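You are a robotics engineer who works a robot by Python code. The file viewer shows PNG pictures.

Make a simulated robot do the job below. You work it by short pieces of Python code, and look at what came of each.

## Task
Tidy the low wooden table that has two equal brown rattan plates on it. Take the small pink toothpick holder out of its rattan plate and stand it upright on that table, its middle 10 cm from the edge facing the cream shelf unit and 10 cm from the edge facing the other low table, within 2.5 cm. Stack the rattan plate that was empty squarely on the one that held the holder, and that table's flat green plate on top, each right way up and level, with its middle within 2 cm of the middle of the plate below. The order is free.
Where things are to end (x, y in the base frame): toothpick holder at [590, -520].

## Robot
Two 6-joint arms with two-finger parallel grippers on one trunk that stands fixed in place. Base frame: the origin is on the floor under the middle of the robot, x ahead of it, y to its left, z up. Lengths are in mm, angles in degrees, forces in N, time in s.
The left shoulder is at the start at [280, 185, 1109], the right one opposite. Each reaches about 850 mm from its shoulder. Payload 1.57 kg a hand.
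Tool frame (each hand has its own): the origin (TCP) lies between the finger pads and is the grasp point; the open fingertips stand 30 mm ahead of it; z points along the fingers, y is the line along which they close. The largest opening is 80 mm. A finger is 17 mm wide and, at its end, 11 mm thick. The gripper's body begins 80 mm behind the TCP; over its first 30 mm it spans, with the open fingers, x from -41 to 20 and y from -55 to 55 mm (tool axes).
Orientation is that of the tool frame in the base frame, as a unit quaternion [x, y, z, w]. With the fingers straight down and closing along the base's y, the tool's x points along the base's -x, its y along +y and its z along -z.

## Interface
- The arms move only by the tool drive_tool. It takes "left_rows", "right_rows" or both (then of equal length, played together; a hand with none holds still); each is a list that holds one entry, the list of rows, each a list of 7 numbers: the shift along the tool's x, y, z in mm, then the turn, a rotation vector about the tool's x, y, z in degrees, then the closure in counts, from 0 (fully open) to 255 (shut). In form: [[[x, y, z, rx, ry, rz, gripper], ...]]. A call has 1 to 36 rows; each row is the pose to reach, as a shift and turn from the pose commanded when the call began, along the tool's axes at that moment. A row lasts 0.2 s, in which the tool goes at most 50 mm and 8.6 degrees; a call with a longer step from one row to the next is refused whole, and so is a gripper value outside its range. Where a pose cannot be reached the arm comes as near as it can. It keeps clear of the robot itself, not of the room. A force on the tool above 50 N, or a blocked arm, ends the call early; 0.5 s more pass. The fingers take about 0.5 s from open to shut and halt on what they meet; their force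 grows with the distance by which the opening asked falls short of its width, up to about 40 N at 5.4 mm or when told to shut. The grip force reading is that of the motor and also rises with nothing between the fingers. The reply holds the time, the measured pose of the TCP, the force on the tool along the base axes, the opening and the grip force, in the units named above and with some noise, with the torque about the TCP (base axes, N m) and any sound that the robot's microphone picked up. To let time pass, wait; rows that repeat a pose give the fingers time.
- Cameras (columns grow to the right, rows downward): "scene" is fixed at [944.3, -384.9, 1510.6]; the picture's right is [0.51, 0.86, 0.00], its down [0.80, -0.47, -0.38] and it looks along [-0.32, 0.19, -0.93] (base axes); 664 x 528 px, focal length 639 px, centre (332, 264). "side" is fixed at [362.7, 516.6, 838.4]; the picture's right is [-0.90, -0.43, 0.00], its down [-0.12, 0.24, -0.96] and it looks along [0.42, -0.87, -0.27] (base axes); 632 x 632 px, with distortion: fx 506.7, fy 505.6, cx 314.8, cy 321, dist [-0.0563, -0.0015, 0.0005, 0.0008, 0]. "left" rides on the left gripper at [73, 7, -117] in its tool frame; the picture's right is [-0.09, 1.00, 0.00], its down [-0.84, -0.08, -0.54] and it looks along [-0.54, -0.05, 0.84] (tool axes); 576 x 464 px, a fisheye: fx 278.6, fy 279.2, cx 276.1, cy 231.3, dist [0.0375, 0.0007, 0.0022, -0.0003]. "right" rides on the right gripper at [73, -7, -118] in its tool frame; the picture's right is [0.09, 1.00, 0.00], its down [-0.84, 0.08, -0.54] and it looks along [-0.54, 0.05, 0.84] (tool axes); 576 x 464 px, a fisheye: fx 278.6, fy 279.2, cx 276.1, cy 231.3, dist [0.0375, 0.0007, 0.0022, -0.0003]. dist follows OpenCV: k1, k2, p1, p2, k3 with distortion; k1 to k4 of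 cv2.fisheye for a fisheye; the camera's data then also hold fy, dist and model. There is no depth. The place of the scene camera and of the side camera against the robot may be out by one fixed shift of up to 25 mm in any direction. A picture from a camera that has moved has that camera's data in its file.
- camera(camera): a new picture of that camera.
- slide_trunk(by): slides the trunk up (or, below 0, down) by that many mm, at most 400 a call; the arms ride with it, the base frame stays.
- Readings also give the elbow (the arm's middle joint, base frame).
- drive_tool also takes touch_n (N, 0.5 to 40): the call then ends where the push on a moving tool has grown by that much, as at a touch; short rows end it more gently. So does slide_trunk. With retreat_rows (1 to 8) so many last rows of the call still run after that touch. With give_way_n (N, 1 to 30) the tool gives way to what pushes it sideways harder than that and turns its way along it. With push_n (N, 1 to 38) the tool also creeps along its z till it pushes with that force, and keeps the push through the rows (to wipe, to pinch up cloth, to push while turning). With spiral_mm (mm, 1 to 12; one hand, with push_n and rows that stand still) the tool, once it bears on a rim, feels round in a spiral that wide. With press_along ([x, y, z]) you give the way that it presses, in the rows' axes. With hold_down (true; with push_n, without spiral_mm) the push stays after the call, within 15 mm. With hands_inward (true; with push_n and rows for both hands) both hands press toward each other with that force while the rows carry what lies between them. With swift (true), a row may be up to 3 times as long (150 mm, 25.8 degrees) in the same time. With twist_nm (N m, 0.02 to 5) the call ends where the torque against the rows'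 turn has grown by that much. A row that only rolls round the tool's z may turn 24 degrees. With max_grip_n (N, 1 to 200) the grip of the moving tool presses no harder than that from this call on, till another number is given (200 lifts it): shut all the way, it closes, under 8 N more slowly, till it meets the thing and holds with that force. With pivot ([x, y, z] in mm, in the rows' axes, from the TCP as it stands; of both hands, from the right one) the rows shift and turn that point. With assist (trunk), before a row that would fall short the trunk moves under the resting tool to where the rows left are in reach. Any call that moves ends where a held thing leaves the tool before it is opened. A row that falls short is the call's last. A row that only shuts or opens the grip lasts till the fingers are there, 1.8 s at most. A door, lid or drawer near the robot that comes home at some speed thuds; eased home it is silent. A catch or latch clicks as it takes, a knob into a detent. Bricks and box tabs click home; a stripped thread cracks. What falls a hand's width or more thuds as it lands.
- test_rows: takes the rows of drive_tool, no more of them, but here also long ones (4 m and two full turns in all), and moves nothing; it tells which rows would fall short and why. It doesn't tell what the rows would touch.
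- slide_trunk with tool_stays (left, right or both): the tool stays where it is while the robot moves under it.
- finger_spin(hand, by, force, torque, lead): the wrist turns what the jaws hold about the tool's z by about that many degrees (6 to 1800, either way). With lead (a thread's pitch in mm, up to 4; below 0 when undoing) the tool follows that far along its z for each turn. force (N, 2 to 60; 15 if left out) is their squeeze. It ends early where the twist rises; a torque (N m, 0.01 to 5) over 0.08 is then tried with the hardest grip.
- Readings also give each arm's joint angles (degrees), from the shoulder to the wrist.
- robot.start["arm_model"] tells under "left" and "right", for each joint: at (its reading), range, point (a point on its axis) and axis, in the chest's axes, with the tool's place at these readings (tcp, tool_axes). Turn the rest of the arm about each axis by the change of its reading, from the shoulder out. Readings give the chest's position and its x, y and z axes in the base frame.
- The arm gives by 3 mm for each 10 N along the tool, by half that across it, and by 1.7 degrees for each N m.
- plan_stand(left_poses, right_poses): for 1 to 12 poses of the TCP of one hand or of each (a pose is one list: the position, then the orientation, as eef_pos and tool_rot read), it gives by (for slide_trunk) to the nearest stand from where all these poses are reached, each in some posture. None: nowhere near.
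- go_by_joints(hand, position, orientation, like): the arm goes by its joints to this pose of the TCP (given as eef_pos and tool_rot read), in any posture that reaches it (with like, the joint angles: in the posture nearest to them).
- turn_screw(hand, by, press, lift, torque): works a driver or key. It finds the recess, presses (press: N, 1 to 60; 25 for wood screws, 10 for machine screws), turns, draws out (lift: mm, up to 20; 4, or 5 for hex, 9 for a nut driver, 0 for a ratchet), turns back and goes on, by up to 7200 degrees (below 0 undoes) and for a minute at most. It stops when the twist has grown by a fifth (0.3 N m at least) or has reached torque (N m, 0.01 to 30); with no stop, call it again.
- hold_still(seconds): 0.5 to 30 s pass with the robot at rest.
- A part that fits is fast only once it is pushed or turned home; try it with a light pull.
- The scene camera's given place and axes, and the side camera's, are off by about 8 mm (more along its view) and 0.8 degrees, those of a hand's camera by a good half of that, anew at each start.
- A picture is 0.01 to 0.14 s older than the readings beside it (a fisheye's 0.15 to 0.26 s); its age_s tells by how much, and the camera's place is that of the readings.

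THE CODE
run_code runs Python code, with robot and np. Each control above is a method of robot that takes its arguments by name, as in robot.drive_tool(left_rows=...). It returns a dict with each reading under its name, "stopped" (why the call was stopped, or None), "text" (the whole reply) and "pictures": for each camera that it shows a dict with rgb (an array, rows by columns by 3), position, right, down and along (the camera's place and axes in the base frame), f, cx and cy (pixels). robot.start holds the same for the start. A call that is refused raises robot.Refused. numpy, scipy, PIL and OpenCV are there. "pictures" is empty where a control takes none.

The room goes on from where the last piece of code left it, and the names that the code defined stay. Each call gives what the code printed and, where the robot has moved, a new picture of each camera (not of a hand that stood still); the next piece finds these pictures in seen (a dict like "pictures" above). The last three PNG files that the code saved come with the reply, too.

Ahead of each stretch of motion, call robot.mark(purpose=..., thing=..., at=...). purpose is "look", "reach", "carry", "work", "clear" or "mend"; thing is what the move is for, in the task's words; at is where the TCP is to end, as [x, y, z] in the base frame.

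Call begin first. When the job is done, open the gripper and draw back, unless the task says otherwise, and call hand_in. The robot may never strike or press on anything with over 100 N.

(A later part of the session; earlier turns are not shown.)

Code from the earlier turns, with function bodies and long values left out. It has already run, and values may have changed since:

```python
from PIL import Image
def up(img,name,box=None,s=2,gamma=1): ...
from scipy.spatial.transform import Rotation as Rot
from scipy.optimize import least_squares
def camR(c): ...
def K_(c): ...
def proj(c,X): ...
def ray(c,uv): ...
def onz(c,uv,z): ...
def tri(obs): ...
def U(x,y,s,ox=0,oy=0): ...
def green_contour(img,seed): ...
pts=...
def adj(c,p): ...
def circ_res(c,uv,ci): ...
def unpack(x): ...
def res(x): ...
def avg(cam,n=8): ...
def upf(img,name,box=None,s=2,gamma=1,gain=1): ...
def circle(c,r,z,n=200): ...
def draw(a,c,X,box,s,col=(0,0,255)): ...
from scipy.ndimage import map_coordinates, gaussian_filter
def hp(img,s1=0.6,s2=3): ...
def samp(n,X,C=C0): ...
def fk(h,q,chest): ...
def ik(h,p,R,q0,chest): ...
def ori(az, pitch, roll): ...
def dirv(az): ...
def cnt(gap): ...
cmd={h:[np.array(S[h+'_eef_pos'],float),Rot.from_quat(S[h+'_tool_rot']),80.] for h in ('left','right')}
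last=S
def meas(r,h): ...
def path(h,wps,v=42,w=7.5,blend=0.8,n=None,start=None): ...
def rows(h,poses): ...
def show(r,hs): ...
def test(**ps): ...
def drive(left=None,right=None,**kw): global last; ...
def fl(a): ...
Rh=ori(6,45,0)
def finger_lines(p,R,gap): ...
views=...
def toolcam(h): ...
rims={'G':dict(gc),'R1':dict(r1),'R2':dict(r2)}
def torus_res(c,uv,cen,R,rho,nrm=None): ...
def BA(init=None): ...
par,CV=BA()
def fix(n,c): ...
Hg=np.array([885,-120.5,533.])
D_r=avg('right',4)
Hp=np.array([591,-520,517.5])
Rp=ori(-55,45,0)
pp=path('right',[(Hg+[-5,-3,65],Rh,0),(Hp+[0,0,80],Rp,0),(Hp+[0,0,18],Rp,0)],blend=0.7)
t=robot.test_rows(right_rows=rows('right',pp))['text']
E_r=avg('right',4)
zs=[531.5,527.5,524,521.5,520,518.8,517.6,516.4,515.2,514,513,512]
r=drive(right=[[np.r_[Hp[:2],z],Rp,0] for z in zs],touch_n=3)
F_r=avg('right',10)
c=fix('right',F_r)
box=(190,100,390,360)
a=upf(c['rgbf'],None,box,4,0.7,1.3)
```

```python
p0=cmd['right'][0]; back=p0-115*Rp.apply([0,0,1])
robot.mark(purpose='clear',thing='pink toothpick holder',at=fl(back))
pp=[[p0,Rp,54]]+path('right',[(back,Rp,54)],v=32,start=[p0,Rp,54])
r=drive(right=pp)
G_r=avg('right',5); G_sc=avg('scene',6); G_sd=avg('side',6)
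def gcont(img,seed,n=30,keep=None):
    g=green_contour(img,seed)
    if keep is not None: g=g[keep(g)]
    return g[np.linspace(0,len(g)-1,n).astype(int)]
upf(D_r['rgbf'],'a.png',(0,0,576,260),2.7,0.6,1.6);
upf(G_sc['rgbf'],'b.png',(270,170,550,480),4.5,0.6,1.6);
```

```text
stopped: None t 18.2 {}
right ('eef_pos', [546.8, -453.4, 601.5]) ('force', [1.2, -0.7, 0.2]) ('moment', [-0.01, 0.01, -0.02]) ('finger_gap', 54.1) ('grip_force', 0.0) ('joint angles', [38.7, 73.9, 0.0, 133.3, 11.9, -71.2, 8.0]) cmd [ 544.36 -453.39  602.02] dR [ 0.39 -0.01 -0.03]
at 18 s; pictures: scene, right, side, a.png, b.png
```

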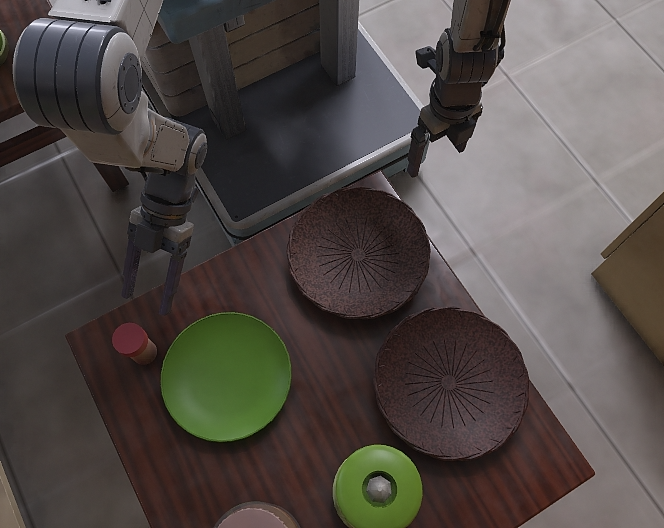

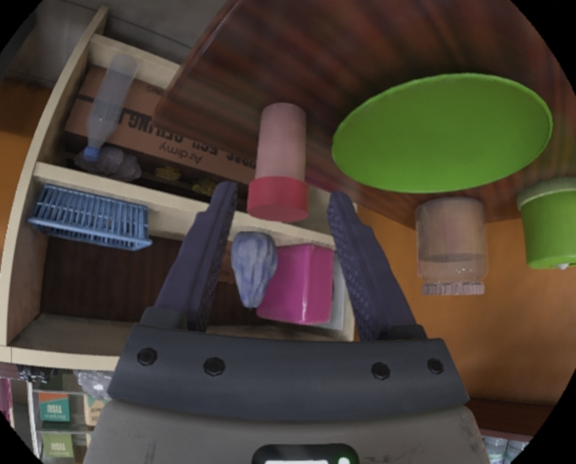

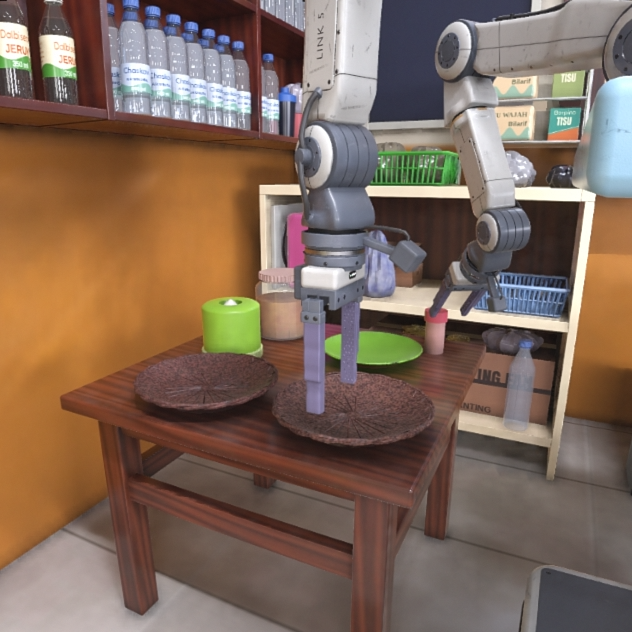

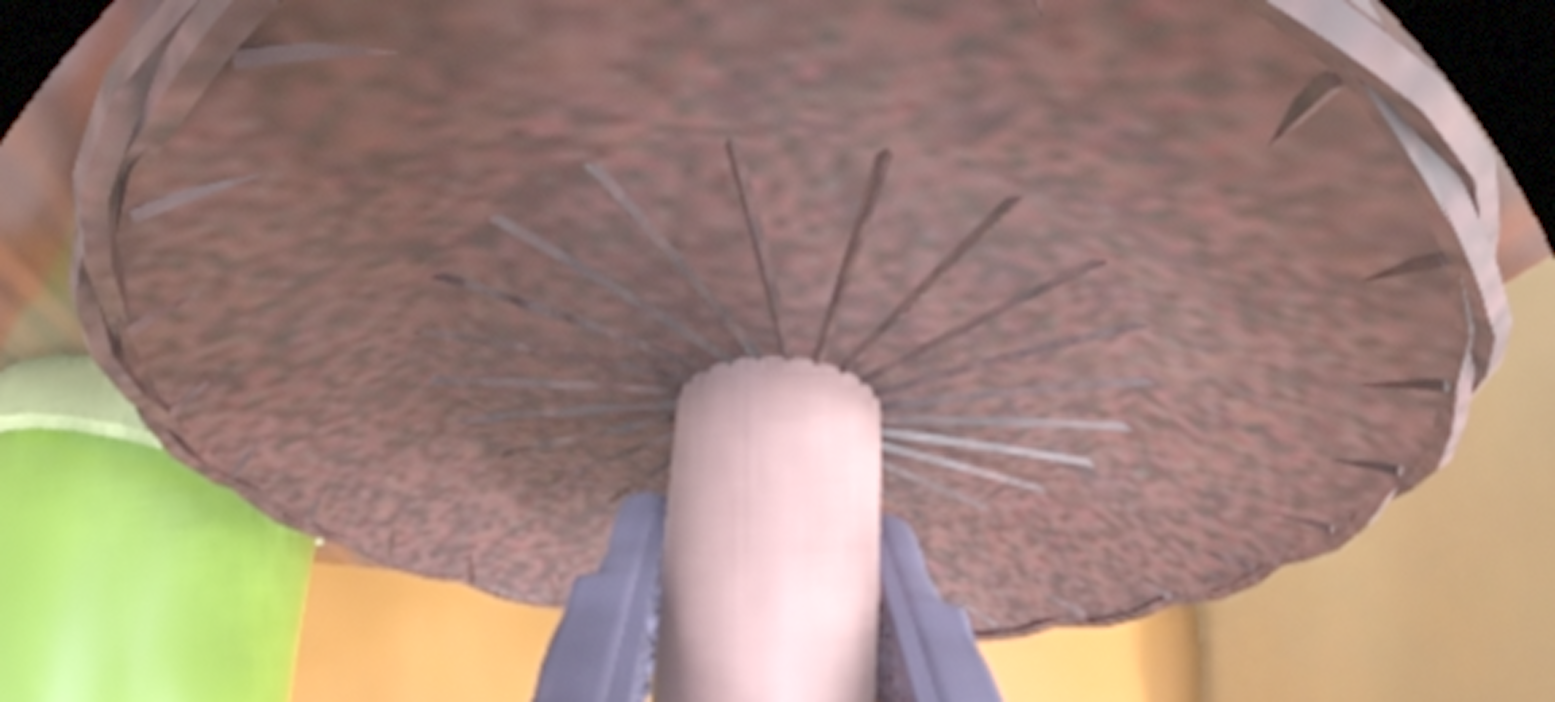

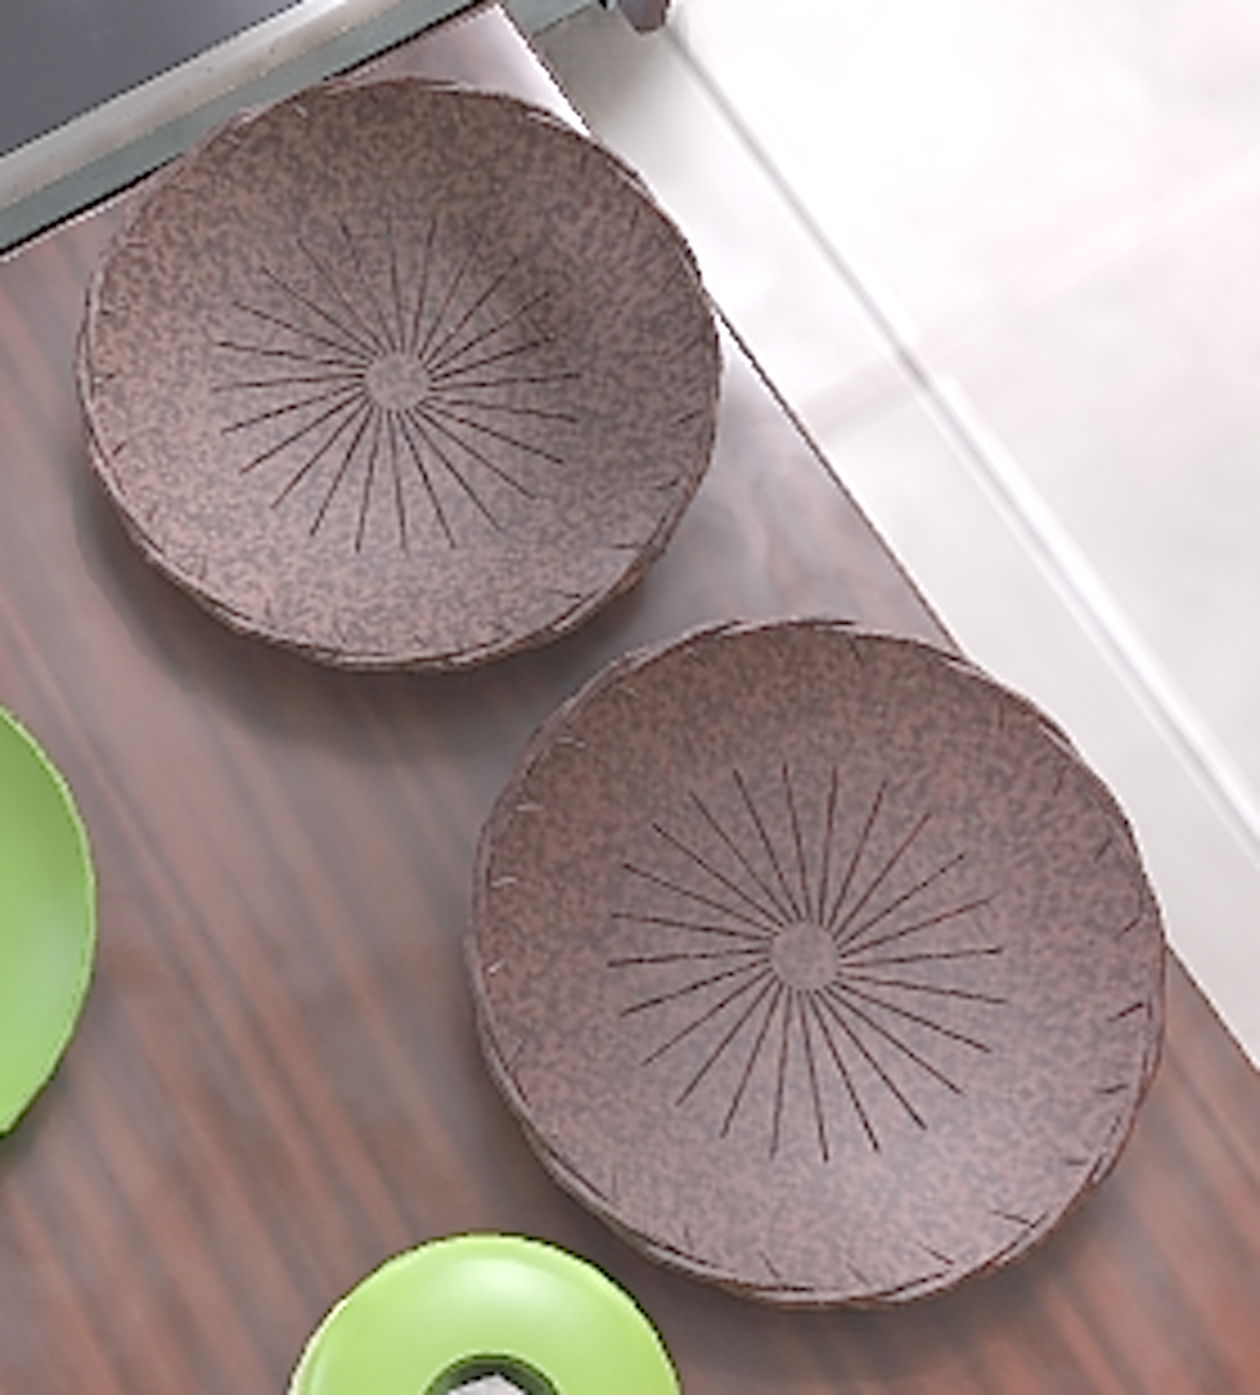

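```python
views.update(Dr=('right',D_r),Er=('right',E_r),Fr=('right',F_r),Gr=('right',G_r))
rims['G']['Er']=gcont(E_r['rgb'],(480,170),20,lambda g:g[:,0]<545)
rims['G']['Fr']=gcont(F_r['rgb'],(480,200),20,lambda g:g[:,0]<555)
rims['G']['Gr']=gcont(G_r['rgb'],(440,130),24)
rims['R2']['Dr']=[U(*p,2.7) for p in [(125,50),(75,180),(78,310),(135,410),(230,490),(350,553),(520,603),(1030,636),(1200,604),(1340,548),(1445,466),(1510,330),(1498,180),(1430,60)]]
pts['P1']['scene']=U(397,381,4.5,270,170)
par,CV=BA(par)
cs,cd=CV['scene'],CV['side']
print('plate2 centre',onz(cs,U(805,956,4.5,270,170),490))
print('holder',tri([(cs,[130.5,340.5]),(cd,[436,311]),(CV['Gr'],[277.5,213])]))
```

```text
[('sh', 0.7), ('m_scene', 0.5), ('m_side', 0.2), ('m_left', 0.8), ('m_right', 0.8), ('v_left', 0.4), ('v_right', 0.3), ('v_Bl', 0.5), ('v_Br', 0.7), ('v_Cr', 2.4), ('v_Dr', 0.3), ('v_Er', 0.6), ('v_Fr', 0.4), ('v_Gr', 2.3), ('Ascene', 1.2), ('Aside', 0.3), ('Aleft', 1.1), ('Aright', 0.1), ('ABl', 0.6), ('ABr', 1.3), ('Bscene', 0.9), ('Bside', 1.5), ('Bright', 0.5), ('BBr', 0.8), ('Cscene', 0.4), ('Cside', 0.2), ('Cleft', 0.3), ('CCr', 1.3), ('Hscene', 0.1), ('Hside', 0.6), ('Hleft', 1.7), ('HCr', 0.1), ('P1scene', 0.3), ('P1side', 0.9), ('P1left', 1.9), ('P1Bl', 0.1), ('Tside', 0.1), ('TCr', 0.2), ('Tscene', 0.2), ('knside', 0.4), ('knside', 0.5), ('knside', 0.5), ('knscene', 0.7), ('knscene', 0.5), ('knscene', 0.4), ('knscene', 0.7), ('knside', 0.4), ('knside', 0.3), ('knside', 0.1), ('knside', 0.4), ('knscene', 0.1), ('knscene', 0.3), ('knTr', 0.5), ('knTr', 0.4), ('knTr', 0.8), ('knTr', 1.3), ('knTl', 0.5), ('knTl', 0.4), ('knTl', 0.4), ('knTl', 0.2), ('lev', 0.4), ('Gscene', 0.3), ('Gside', 0.3), ('Gleft', 0.3), ('Gright', 0.3), ('GBl', 0.6), ('GBr', 0.3), ('GEr', 0.3), ('GFr', 0.3), ('GGr',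 0.4), ('R1scene', 0.5), ('R1side', 0.6), ('R1left', 0.5), ('R1right', 0.6), ('R1Bl', 0.7), ('R1Br', 1.1), ('R2scene', 0.8), ('R2side', 0.5), ('R2left', 0.7), ('R2right', 0.2), ('R2Bl', 0.5), ('R2Cr', 1.2), ('R2Dr', 0.5)]
sh [12.31  1.29 -5.79] [4.8  4.98 4.44]
m_scene [ 1.53  3.25  2.15 -0.49  0.15 -0.15] [4.34 5.27 4.55 0.3  0.23 0.11]
m_side [ 1.03 -0.69 -2.13  0.   -0.13 -0.12] [4.23 4.2  5.54 0.11 0.14 0.11]
m_left [-2.44 -4.67 -0.69  0.17 -0.07  0.1 ] [0.58 0.68 0.96 0.18 0.15 0.13]
m_right [-3.83 -1.03 -0.16 -0.42 -0.01 -0.21] [0.65 0.51 0.87 0.12 0.16 0.1 ]
v_left [-0.21 -0.29 -0.51  0.03 -0.01  0.  ] [0.69 0.76 0.86 0.08 0.07 0.07]
v_right [ 0.13  0.42 -0.   -0.01  0.01  0.02] [0.7  0.74 0.73 0.07 0.07 0.08]
v_Bl [-0.37  0.59  0.51 -0.04 -0.01  0.  ] [0.69 0.75 0.83 0.09 0.07 0.07]
v_Br [ 0.73  0.67 -0.74 -0.02  0.02  0.02] [0.89 0.75 1.02 0.08 0.08 0.08]
v_Cr [-0.09 -0.19 -4.66  0.01  0.   -0.02] [0.6  0.61 1.13 0.08 0.08 0.08]
v_Dr [ 0.27 -0.    0.58 -0.01  0.   -0.02] [0.65 0.6  0.87 0.08 0.08 0.08]
v_Er [ 0.17  0.98 -0.44 -0.04  0.01  0.02] [0.59 0.72 0.85 0.09 0.08 0.08]
v_Fr [-0.54 -0.53 -0.07 -0.   -0.    0.01] [0.67 0.66 0.75 0.08 0.08 0.08]
v_Gr [-0.08 -3.69  2.55  0.06 -0.03 -0.05] [0.6  0.92 1.15 0.1  0.08 0.1 ]
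A [496.75  -1.82 476.07] [0.81 0.93 1.02]
B [ 497.42 -615.75  476.41] [1.25 1.84 1.19]
C [1111.32   -2.47  476.26] [1.8  1.25 1.11]
H [ 883.79 -120.23  583.26] [1.19 0.78 0.88]
P1 [ 623.89 -130.34  493.2 ] [1.04 1.14 1.43]
T [ 960.93 -304.46  600.56] [2.38 2.1  2.04]
G [ 696.64 -417.98  503.73  101.04] [0.78 0.76 0.78 0.29]
R [ 624.18 -130.03  885.16 -119.77  510.89  114.27    5.45] [0.65 0.65 0.96 0.65 0.67 0.9  0.74]
plate2 centre [[ 883.81 -119.87  490.  ]]
holder (array([ 592.3 , -517.05,  567.49]), [array([-1.9, -1.2]), array([-0.8, -0.3]), array([ 1.9, -2.1])])
at 18 s; pictures: none, as the robot has not moved
```

```python
ch=np.array(last['chest position'])
def rim_tcp(cen,Rm,az,pitch,depth,upo=0):
    R=ori(az,pitch,-90)
    return np.array(cen)-Rm*dirv(az)+R.apply([0,-upo,depth-30]),R
PR=par['R']; c1=PR[[0,1,4]].copy(); c2=PR[[2,3,4]].copy()
Lg,RLg=rim_tcp(c1,PR[5],-50,27,21); Lpre=Lg-45*RLg.apply([0,0,1])
print(Lg,Lpre)
q0=np.array(last['left_joint angles']); q1,e=ik('left',Lpre,RLg,[-25,103,0,119,-23,-103,74],ch); print(q1,e)
for s in np.linspace(0,1,9):
    p,R,_=fk('left',q0+s*(q1-q0),ch); print(s,p,R.apply([0,0,1]))
cmd['left'][0]=np.array([582.6,38.2,631.0])
pp=path('left',[(Lpre,RLg,26)]); q=q0
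for p,R,g in pp:
    q,e=ik('left',p,R,q,ch); print(p,np.round(q),round(e,1))
test(left=pp)
```

```text
[545.58 -36.35 514.97] [519.8   -5.63 535.4 ]
[ -18.41  104.92    0.    122.79  -28.87 -104.81   66.38] 0.004077465009760233
0.0 [583.3   37.06 631.26] [ 0. -0. -1.]
0.125 [595.61  34.18 596.22] [ 0.11 -0.06 -0.99]
0.25 [600.96  28.08 566.68] [ 0.2  -0.15 -0.97]
0.375 [599.38  19.58 543.3 ] [ 0.28 -0.25 -0.93]
0.5 [591.4    9.97 526.81] [ 0.35 -0.35 -0.87]
0.625 [578.02   0.85 517.77] [ 0.41 -0.46 -0.79]
0.75 [560.63  -5.98 516.43] [ 0.46 -0.56 -0.69]
0.875 [540.75  -8.71 522.57] [ 0.51 -0.63 -0.58]
1.0 [519.8   -5.64 535.4 ] [ 0.57 -0.68 -0.45]
[581.6   37.5  629.47] [-26.  54.   0. 124.  25.   2.   1.] 0.2
[578.58  35.39 624.88] [ -25.   54.    0.  126.  137.    4. -110.] 0.4
[573.56  31.89 617.23] [ -23.   56.    0.  129.  150.   13. -122.] 0.0
[567.21  27.46 607.58] [ -21.   59.    0.  132.  153.   25. -124.] 0.0
[560.81  22.99 597.83] [ -19.   63.    0.  134.  154.   36. -124.] 0.0
[554.4   18.52 588.08] [ -18.   68.    0.  135.  153.   48. -124.] 0.0
[548.    14.05 578.33] [ -16.   75.    0.  136.  153.   60. -123.] 0.0
[541.59   9.58 568.58] [ -15.   81.    0.  135.  152.   71. -123.] 0.0
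[535.19   5.11 558.82] [ -15.   88.    0.  133.  150.   82. -121.] 0.0
[528.78   0.63 549.07] [ -15.   95.    0.  129.  150.   92. -119.] 0.0
[523.82  -2.83 541.52] [ -16.  101.    0.  126.  150.   99. -117.] 0.0
[520.81  -4.93 536.93] [ -18.  104.    0.  124.  151.  103. -114.] 0.0
[519.8   -5.63 535.4 ] [ -18.  105.    0.  123.  151.  105. -114.] 0.0
left hand would fall short: row 2, 3, 4, 5, 6, 7, 8, 9, 10, 11, 12, 13 (row 2: the arm can't take that pose from this posture; short by 5.0 mm and 3.0 degrees; another posture of the arm reaches the last pose; with assist the robot looks for a place from which the rows are in reach)
at 18 s; pictures: scene, side
```

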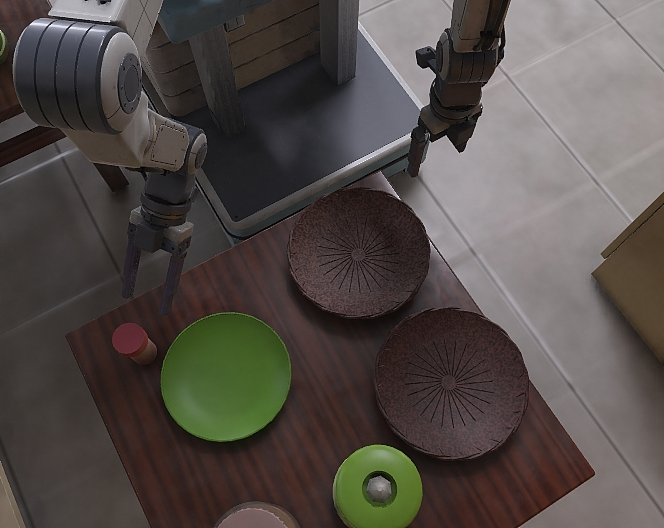

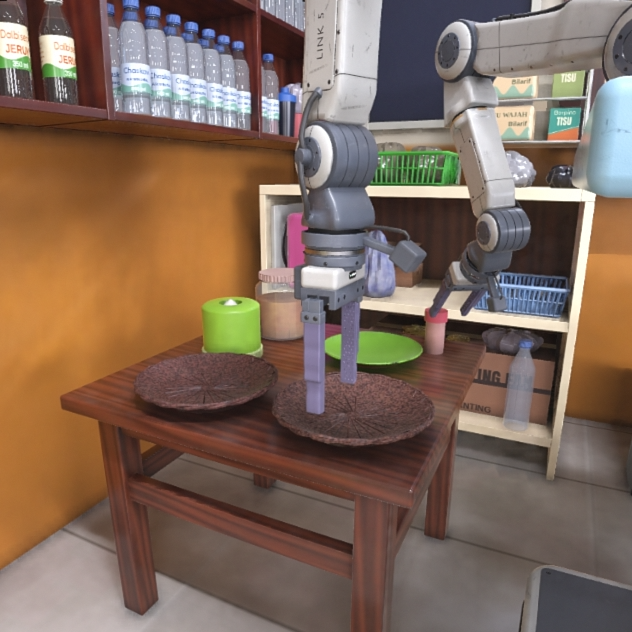

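```python
def ik_pos(h,p,q,chest):
    def f(x):
        qq=q.copy(); qq[[0,1,3]]=x; return fk(h,qq,chest)[0]-p
    o=least_squares(f,q[[0,1,3]]); qq=q.copy(); qq[[0,1,3]]=o.x; return qq
def trap(n,ra=2.5):
    u=np.linspace(0,n,2001); s=np.cumsum(np.minimum(1,np.minimum(u,n-u)/ra)); s/=s[-1]; return np.interp(np.arange(1,n+1),u,s)
pp=[]; prev=cmd['left']
for s in trap(14):
    p=cmd['left'][0]+(Lpre-cmd['left'][0])*s
    qq=q0+s*(q1-q0); qq[4]=q0[4]+s**1.5*(q1[4]-q0[4]); qq[6]=q0[6]+s**1.2*(q1[6]-q0[6])
    q=ik_pos('left',p,qq,ch); R=fk('left',q,ch)[1]; g=80+(26-80)*min(1,s*1.25)
    F=np.concatenate(finger_lines(p,R,g))
    print(p,np.round(q),round(np.degrees((R*prev[1].inv()).magnitude()),1),'tip z',F[:,2].min().round(),'r',np.linalg.norm(F[:,:2]-c1[:2],axis=1).min().round())
    prev=[p,R,g]; pp.append(prev)
pp[-1]=[Lpre,RLg,26]
test(left=pp)
```

```text
[581.5   37.43 629.33] [-26.  54.   0. 124.  -1.   1.  27.] 0.9 tip z 599.0 r 122.0
[578.22  35.14 624.33] [-27.  55.   0. 126.  -1.  -5.  28.] 2.8 tip z 592.0 r 121.0
[573.02  31.52 616.42] [-27.  56.   0. 129.  -2. -13.  31.] 4.3 tip z 582.0 r 120.0
[567.56  27.7  608.11] [-28.  58.   0. 132.  -4. -23.  34.] 4.6 tip z 572.0 r 120.0
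[562.1   23.89 599.8 ] [-28.  61.   0. 134.  -6. -32.  37.] 4.8 tip z 562.0 r 119.0
[556.64  20.08 591.49] [-27.  65.   0. 136.  -8. -42.  40.] 5.3 tip z 551.0 r 119.0
[551.18  16.27 583.17] [-26.  69.   0. 137. -11. -51.  44.] 5.9 tip z 542.0 r 119.0
[545.72  12.46 574.86] [-25.  74.   0. 137. -13. -60.  48.] 6.6 tip z 533.0 r 120.0
[540.26   8.65 566.55] [-23.  79.   0. 136. -16. -70.  51.] 7.4 tip z 525.0 r 121.0
[534.8    4.84 558.23] [-22.  85.   0. 135. -19. -79.  55.] 8.2 tip z 518.0 r 122.0
[529.34   1.02 549.92] [-20.  92.   0. 132. -23. -88.  59.] 9.0 tip z 511.0 r 123.0
[524.16  -2.59 542.03] [-19.  99.   0. 128. -26. -97.  63.] 9.3 tip z 505.0 r 124.0
[520.89  -4.88 537.05] [ -19.  103.    0.  124.  -28. -103.   66.] 6.2 tip z 501.0 r 125.0
[519.8   -5.63 535.4 ] [ -18.  105.    0.  123.  -29. -105.   66.] 2.2 tip z 500.0 r 125.0
every row is in reach
at 18 s; pictures: scene, side
```

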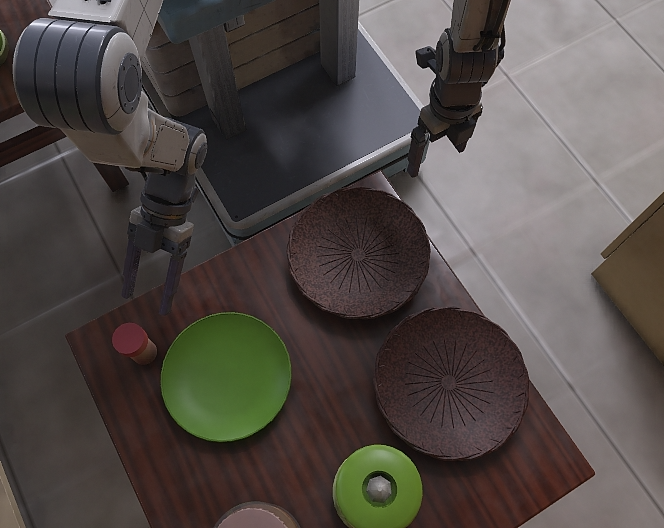

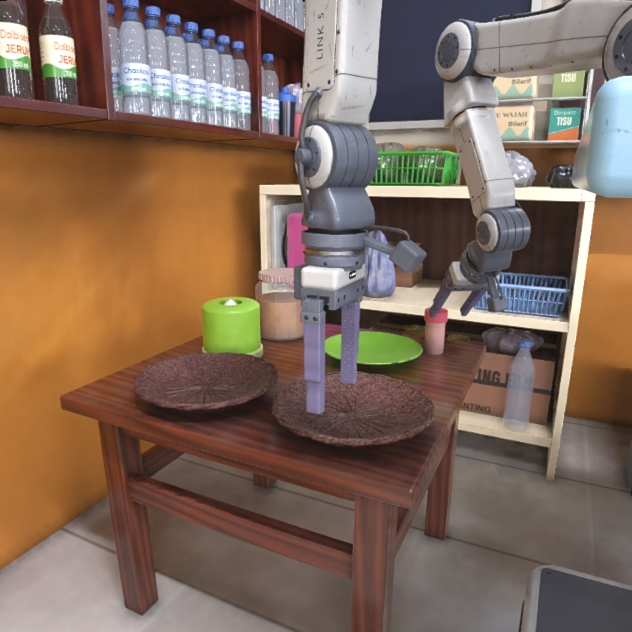

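```python
pp=[]
for s in trap(16):
    p=cmd['left'][0]+(Lpre-cmd['left'][0])*s
    qq=q0+s*(q1-q0); qq[4]=q0[4]+s**1.5*(q1[4]-q0[4]); qq[6]=q0[6]+s**1.2*(q1[6]-q0[6])
    q=ik_pos('left',p,qq,ch); R=fk('left',q,ch)[1]; g=80+(26-80)*min(1,s*1.25)
    pp.append([p,R,g])
pp[-1]=[Lpre,RLg,26]
print([round(np.degrees((a[1]*b[1].inv()).magnitude()),1) for a,b in zip(pp[1:],pp[:-1])])
pp.append([Lpre+0.3*RLg.apply([0,0,1]),RLg,26])
robot.mark(purpose='reach',thing='empty rattan plate',at=fl(Lg))
r=drive(left=pp)
H_l=avg('left',6); H_sd=avg('side',6)
c=fix('left',H_l); box=(0,0,576,464); a=upf(c['rgbf'],None,box,2.6,0.6,1.3)
draw(a,c,circle(c1,PR[5],c1[2]),box,2.6,(0,255,255)); draw(a,c,circle(c1,69,476.2),box,2.6)
for L in finger_lines(Lg,RLg,26): draw(a,c,L,box,2.6,(255,255,0))
for L in finger_lines(*meas(r,'left'),26): draw(a,c,L,box,2.6,(0,255,0))
Image.fromarray(np.rot90(a)).save('a.png')
box=(330,300,560,480); a=upf(H_sd['rgbf'],None,box,6,0.7,1.1)
for L in finger_lines(Lg,RLg,26): draw(a,cd,L,box,6,(255,255,0))
for L in finger_lines(*meas(r,'left'),26): draw(a,cd,L,box,6,(0,255,0))
Image.fromarray(a).save('b.png')
```

```text
[np.float64(2.4), np.float64(3.7), np.float64(3.9), np.float64(4.0), np.float64(4.2), np.float64(4.6), np.float64(5.0), np.float64(5.6), np.float64(6.2), np.float64(6.7), np.float64(7.3), np.float64(7.9), np.float64(8.0), np.float64(5.4), np.float64(1.8)]
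stopped: None t 22.0 {}
left ('eef_pos', [519.7, -6.2, 535.6]) ('force', [1.3, 0.5, 1.0]) ('moment', [0.01, -0.01, 0.02]) ('finger_gap', 26.0) ('grip_force', 0.1) ('joint angles', [-18.6, 104.7, 0.0, 122.9, -28.8, -104.6, 66.5]) cmd [519.97  -5.84 535.27] dR [ 0.1   0.14 -0.01]
at 22 s; pictures: scene, left, side, a.png, b.png
```

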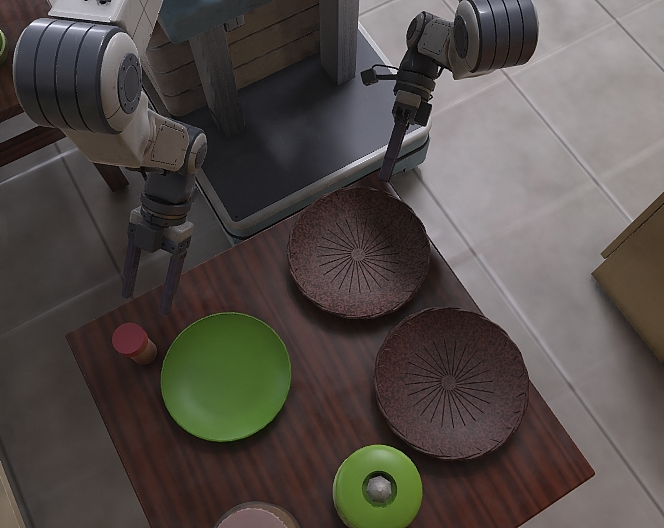

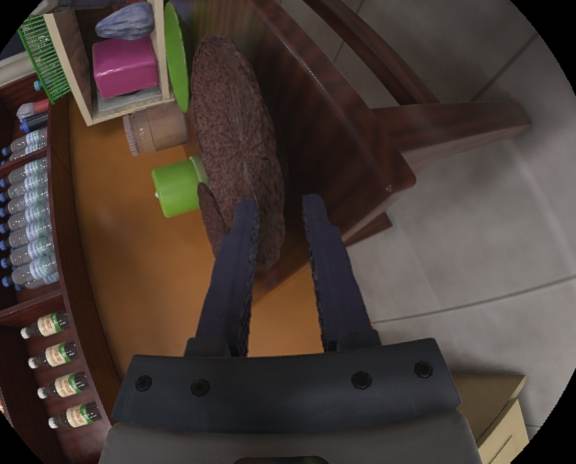

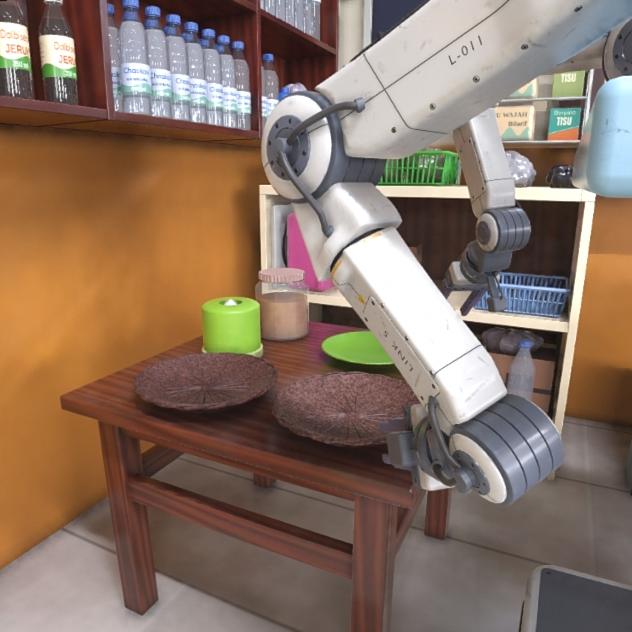

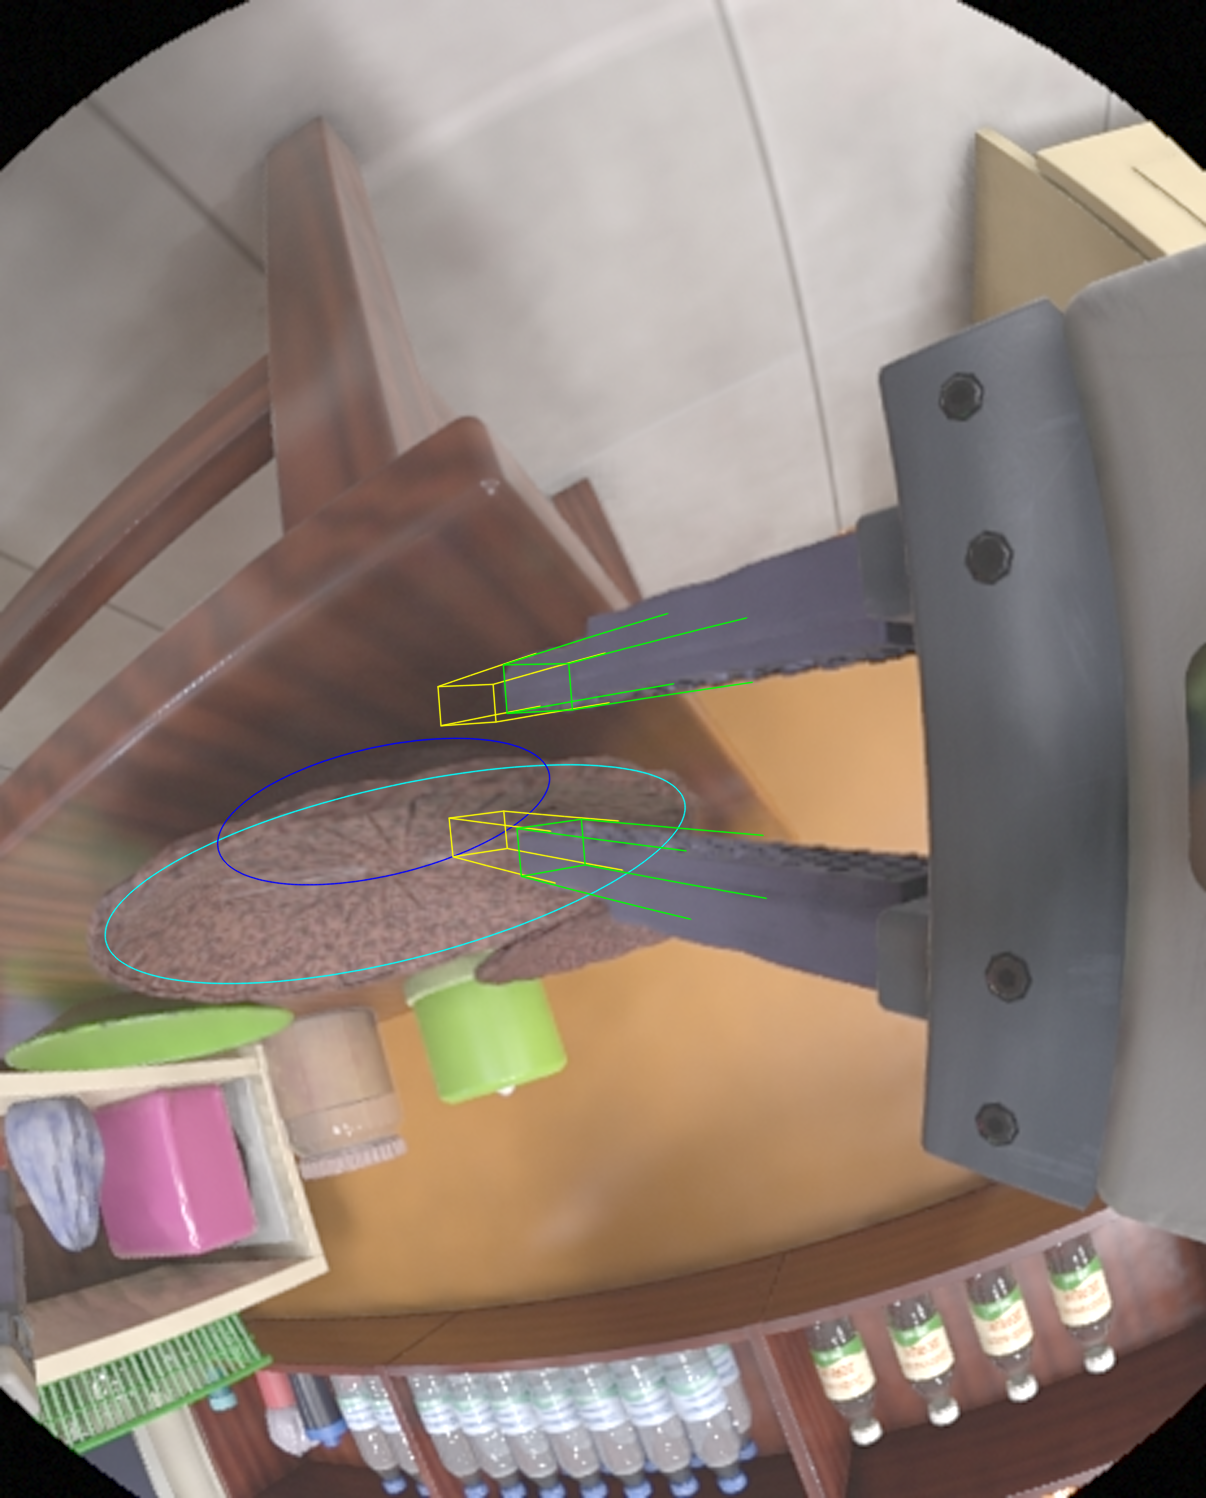

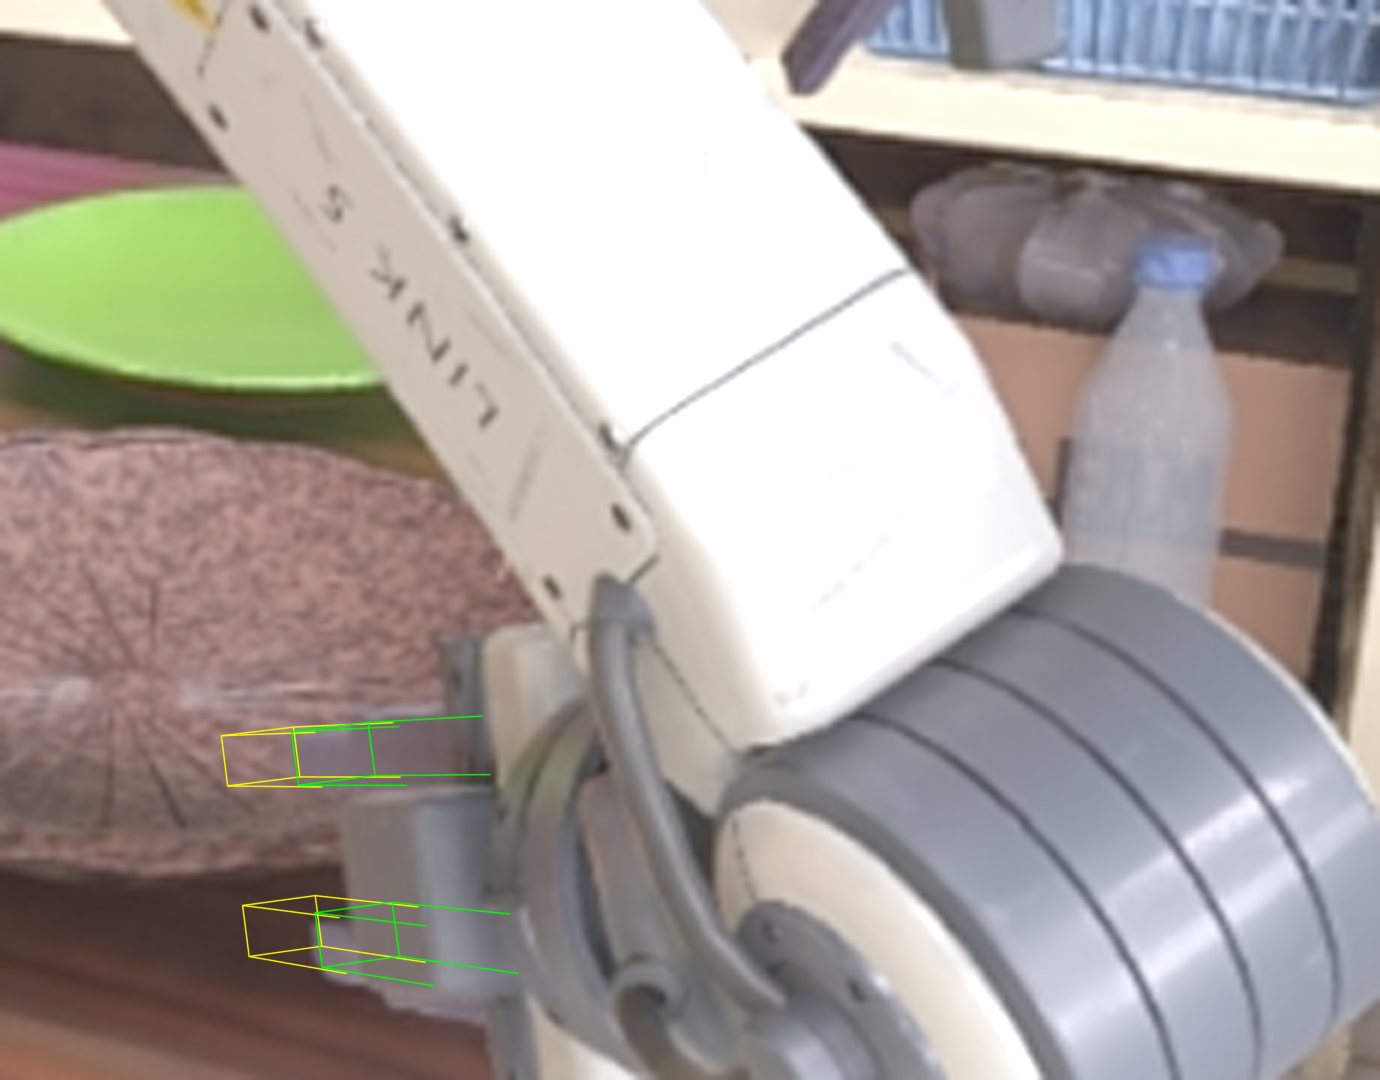

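```python
Lg2=Lg+[0,0,1.2]
robot.mark(purpose='reach',thing='empty rattan plate',at=fl(Lg2))
pp=path('left',[(Lg2,RLg,26)],v=16)+[[Lg2,RLg,0]]
r=drive(left=pp,max_grip_n=38)
I_l=avg('left',6); I_sd=avg('side',6); I_sc=avg('scene',5)
c=fix('left',I_l); box=(120,0,400,360); a=upf(c['rgbf'],None,box,4,0.6,1.8)
draw(a,c,circle(c1,PR[5],c1[2]),box,4,(0,255,255)); draw(a,c,circle(c1,69,476.2),box,4)
Image.fromarray(np.rot90(a,-1)).save('a.png')
```

```text
stopped: None t 24.0 {}
left ('eef_pos', [546.2, -38.5, 517.7]) ('force', [-0.2, 0.2, 1.0]) ('moment', [0.0, -0.1, -0.01]) ('finger_gap', 8.2) ('grip_force', 40.4) ('joint angles', [-26.3, 103.6, 0.0, 115.8, -21.4, -99.5, 74.8]) cmd [545.58 -36.35 516.17] dR [ 0.09 -0.1  -0.16]
at 24 s; pictures: scene, left, side, a.png
```

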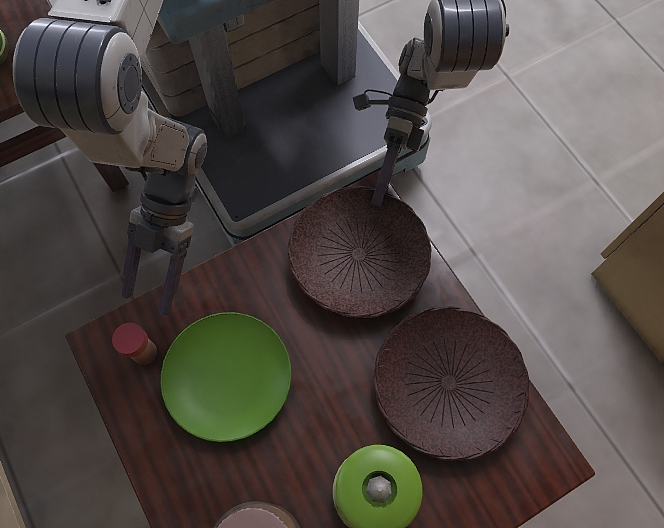

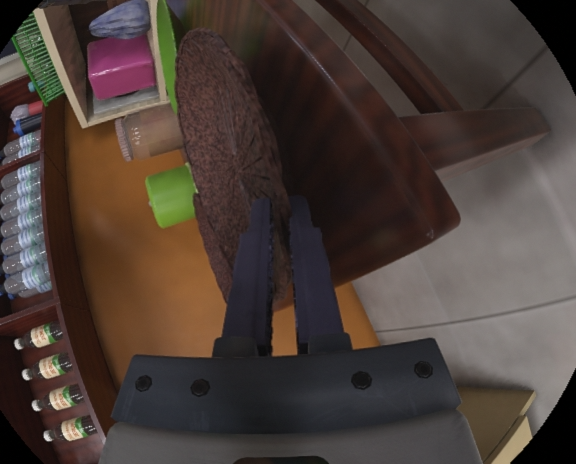

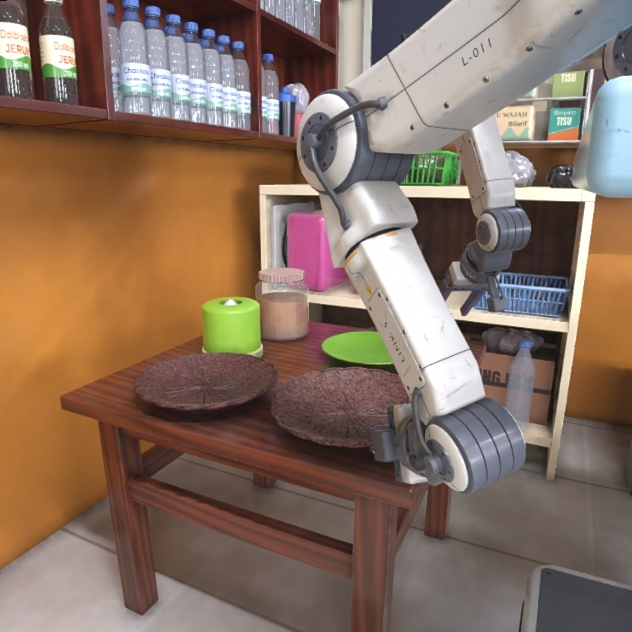

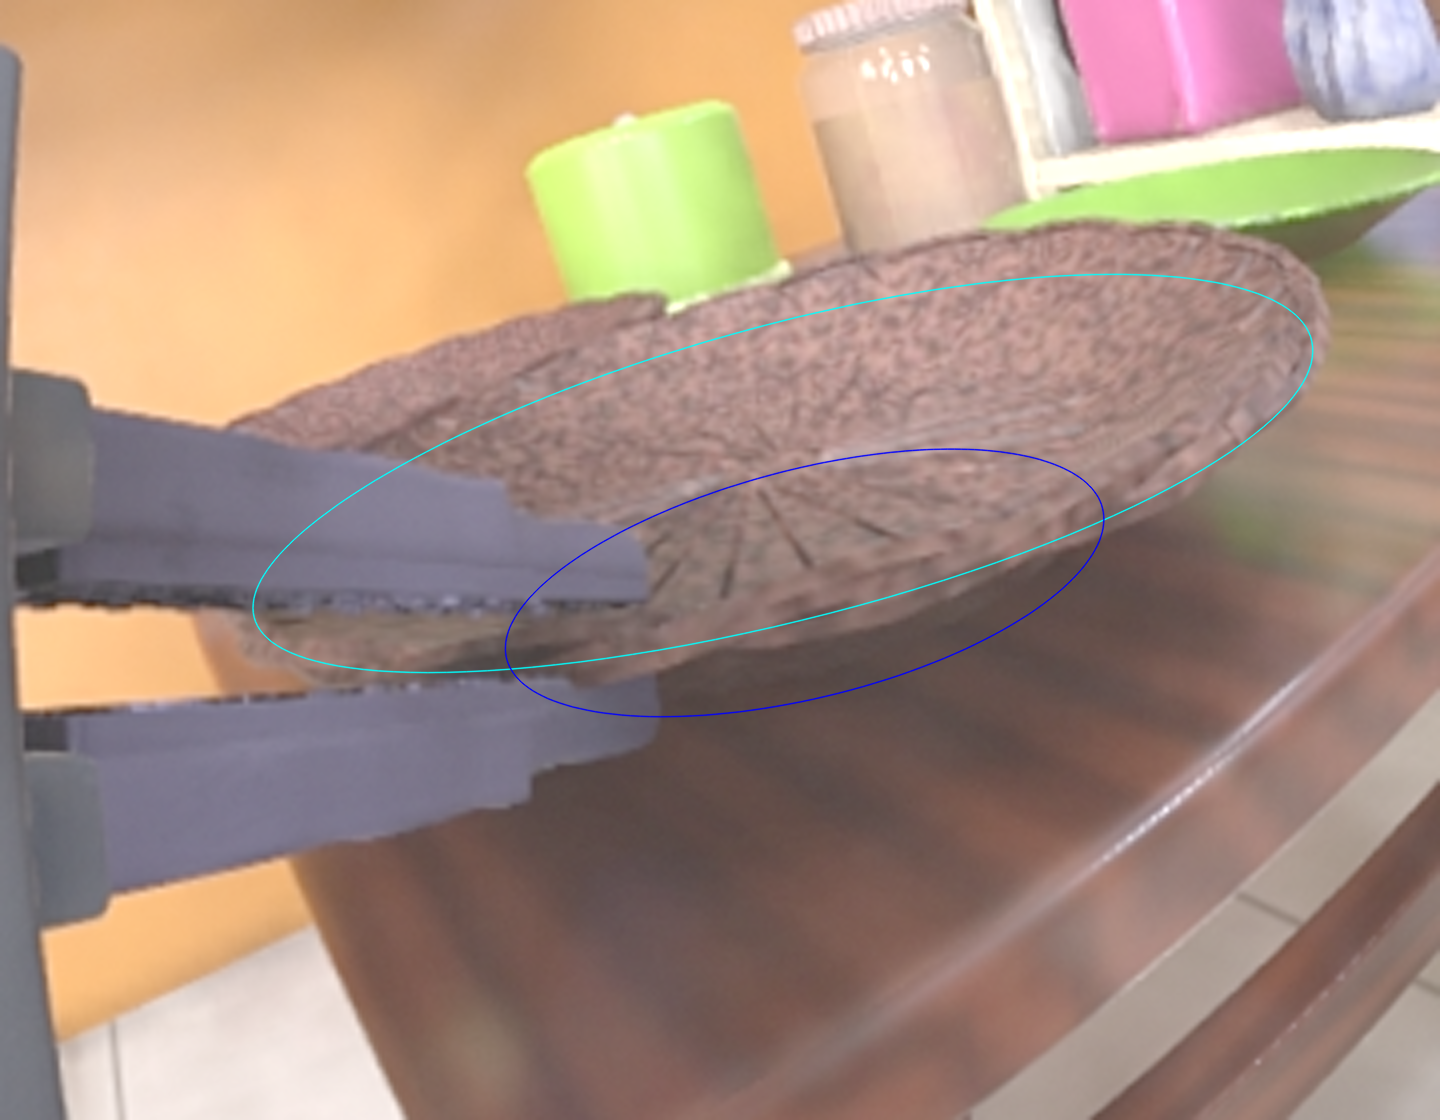

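```python
from scipy.optimize import minimize
def surf(cxy,z0=491.5):
    g=np.mgrid[-104:105:1.6,-104:105:1.6].reshape(2,-1).T; r=np.hypot(*g.T); g=g[r<104]; r=r[r<104]
    return np.c_[g+cxy[:2],z0+np.maximum(0,r-69)*0.47]
def smp(img,c,X):
    q=proj(c,X); return np.clip(map_coordinates(img,[q[:,1],q[:,0]],order=1),-.08,.08)
def track(X,cen,pairs,x0,grid=None,sig=(1.5,0.7)):
    x=np.array(x0,float)
    for s1 in sig:
        D=[(smp(hp(a['rgbf'],s1,s1*4),ca,X),hp(b['rgbf'],s1,s1*4),cb) for a,ca,b,cb in pairs]
        def f(x,v=False):
            Y=Rot.from_rotvec(np.radians(x[3:]*0.5)).apply(X-cen)+cen+x[:3]
            n=[np.corrcoef(t,smp(im,cb,Y))[0,1] for t,im,cb in D]
            return n if v else -sum(n)
        if grid is not None: x=min([x+g for g in grid],key=f); grid=None
        o=minimize(f,x,method='Nelder-Mead',options=dict(initial_simplex=np.r_[[x],x+np.eye(6)*s1],xatol=.03,fatol=1e-4)); x=o.x
    print('track',x[:3],x[3:]*.5,np.round(f(x,True),2)); return cen+x[:3],Rot.from_rotvec(np.radians(x[3:]*.5))
ax=dirv(-50-90)
X1=surf(c1)
pc,Rpl=track(X1,c1,[(G_sc,cs,I_sc,cs),(G_sd,cd,I_sd,cd),(H_l,fix('left',H_l),I_l,fix('left',I_l))],np.r_[0,0,5,ax*5])
pT,RT=meas(last,'left')
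print('centre in tool',RT.inv().apply(pc-pT),'cmd',RLg.inv().apply(pc-Lg2),'normal',Rpl.apply([0,0,1]), 'tilt',np.degrees(Rpl.as_rotvec())@ax)
print('rim centre line in tool',RT.inv().apply(pc+Rpl.apply(-PR[5]*dirv(-50))-pT))
```

```text
track [0.87 2.08 3.17] [-2.49 -0.4   0.63] [0.9  0.48 0.52]
centre in tool [ -3.22 -50.86 107.86] cmd [ -2.   -53.16 109.  ] normal [-0.01  0.04  1.  ] tilt 2.1669978338672955
rim centre line in tool [-1.6   4.81  8.08]
at 24 s; pictures: none, as the robot has not moved
```

```python
pT=(pT+Lg2)/2
def place_pose(pT,RT,pc,Rpl,target,az,tilt,dyaw=0):
    # plate centre at target, its far side lower by tilt degrees
    D=Rot.from_rotvec(np.radians(tilt)*dirv(az+dyaw+90))*Rot.from_euler('z',dyaw,degrees=True)*Rpl.inv()
    return np.array(target)+D.apply(pT-pc), D*RT
rv=Rpl.as_rotvec(); Rpl0=Rot.from_rotvec([rv[0],rv[1],0])
c2=np.array([884.5,-119.8,c1[2]])
Lp,RLp=place_pose(pT,RLg,pc,Rpl0,c2+[0,0,27],-50,3.0)
print(Lp,np.degrees(np.arcsin(-RLp.apply([0,0,1])[2])))
robot.mark(purpose='carry',thing='empty rattan plate',at=fl(Lp+[0,0,-8]))
Rmid=Rpl0.inv()*RLg
pp=path('left',[(Lg2+[0,0,66],Rmid,0),(np.r_[Lp[:2],Lg2[2]+70],Rmid,0),(Lp+[0,0,.3],RLp,0)],v=32,blend=0.7)+[[Lp,RLp,0]]
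for p in pp: print(p[0]-Lg2)
t=robot.test_rows(left_rows=rows('left',pp))['text']; print(t)
if 'every row' in t: r=drive(left=pp)
```

```text
[805.73 -29.92 551.53] 32.159035609529276
[0.02 0.   5.75]
[ 0.25  0.01 23.2 ]
[ 3.71  0.09 48.64]
[20.97  0.52 63.72]
[50.55  1.25 66.68]
[82.54  2.04 67.27]
[114.26   2.82  67.76]
[146.34   3.62  68.25]
[178.42   4.41  68.74]
[210.4    5.2   69.13]
[239.53   5.92  66.99]
[255.66   6.32  54.53]
[259.41   6.41  40.66]
[260.16   6.43  35.65]
[260.16   6.43  35.35]
every row is in reach
stopped: None t 27.3 {}
left ('eef_pos', [806.7, -31.3, 553.0]) ('force', [-0.6, -0.2, -1.1]) ('moment', [0.05, 0.04, 0.0]) ('finger_gap', 8.1) ('grip_force', 40.0) ('joint angles', [-10.0, 87.9, 0.0, 83.4, -43.4, -51.2, 95.5]) cmd [805.73 -29.92 551.53] dR [ 0.13  0.04 -0.06]
at 27 s; pictures: scene, left, side
```

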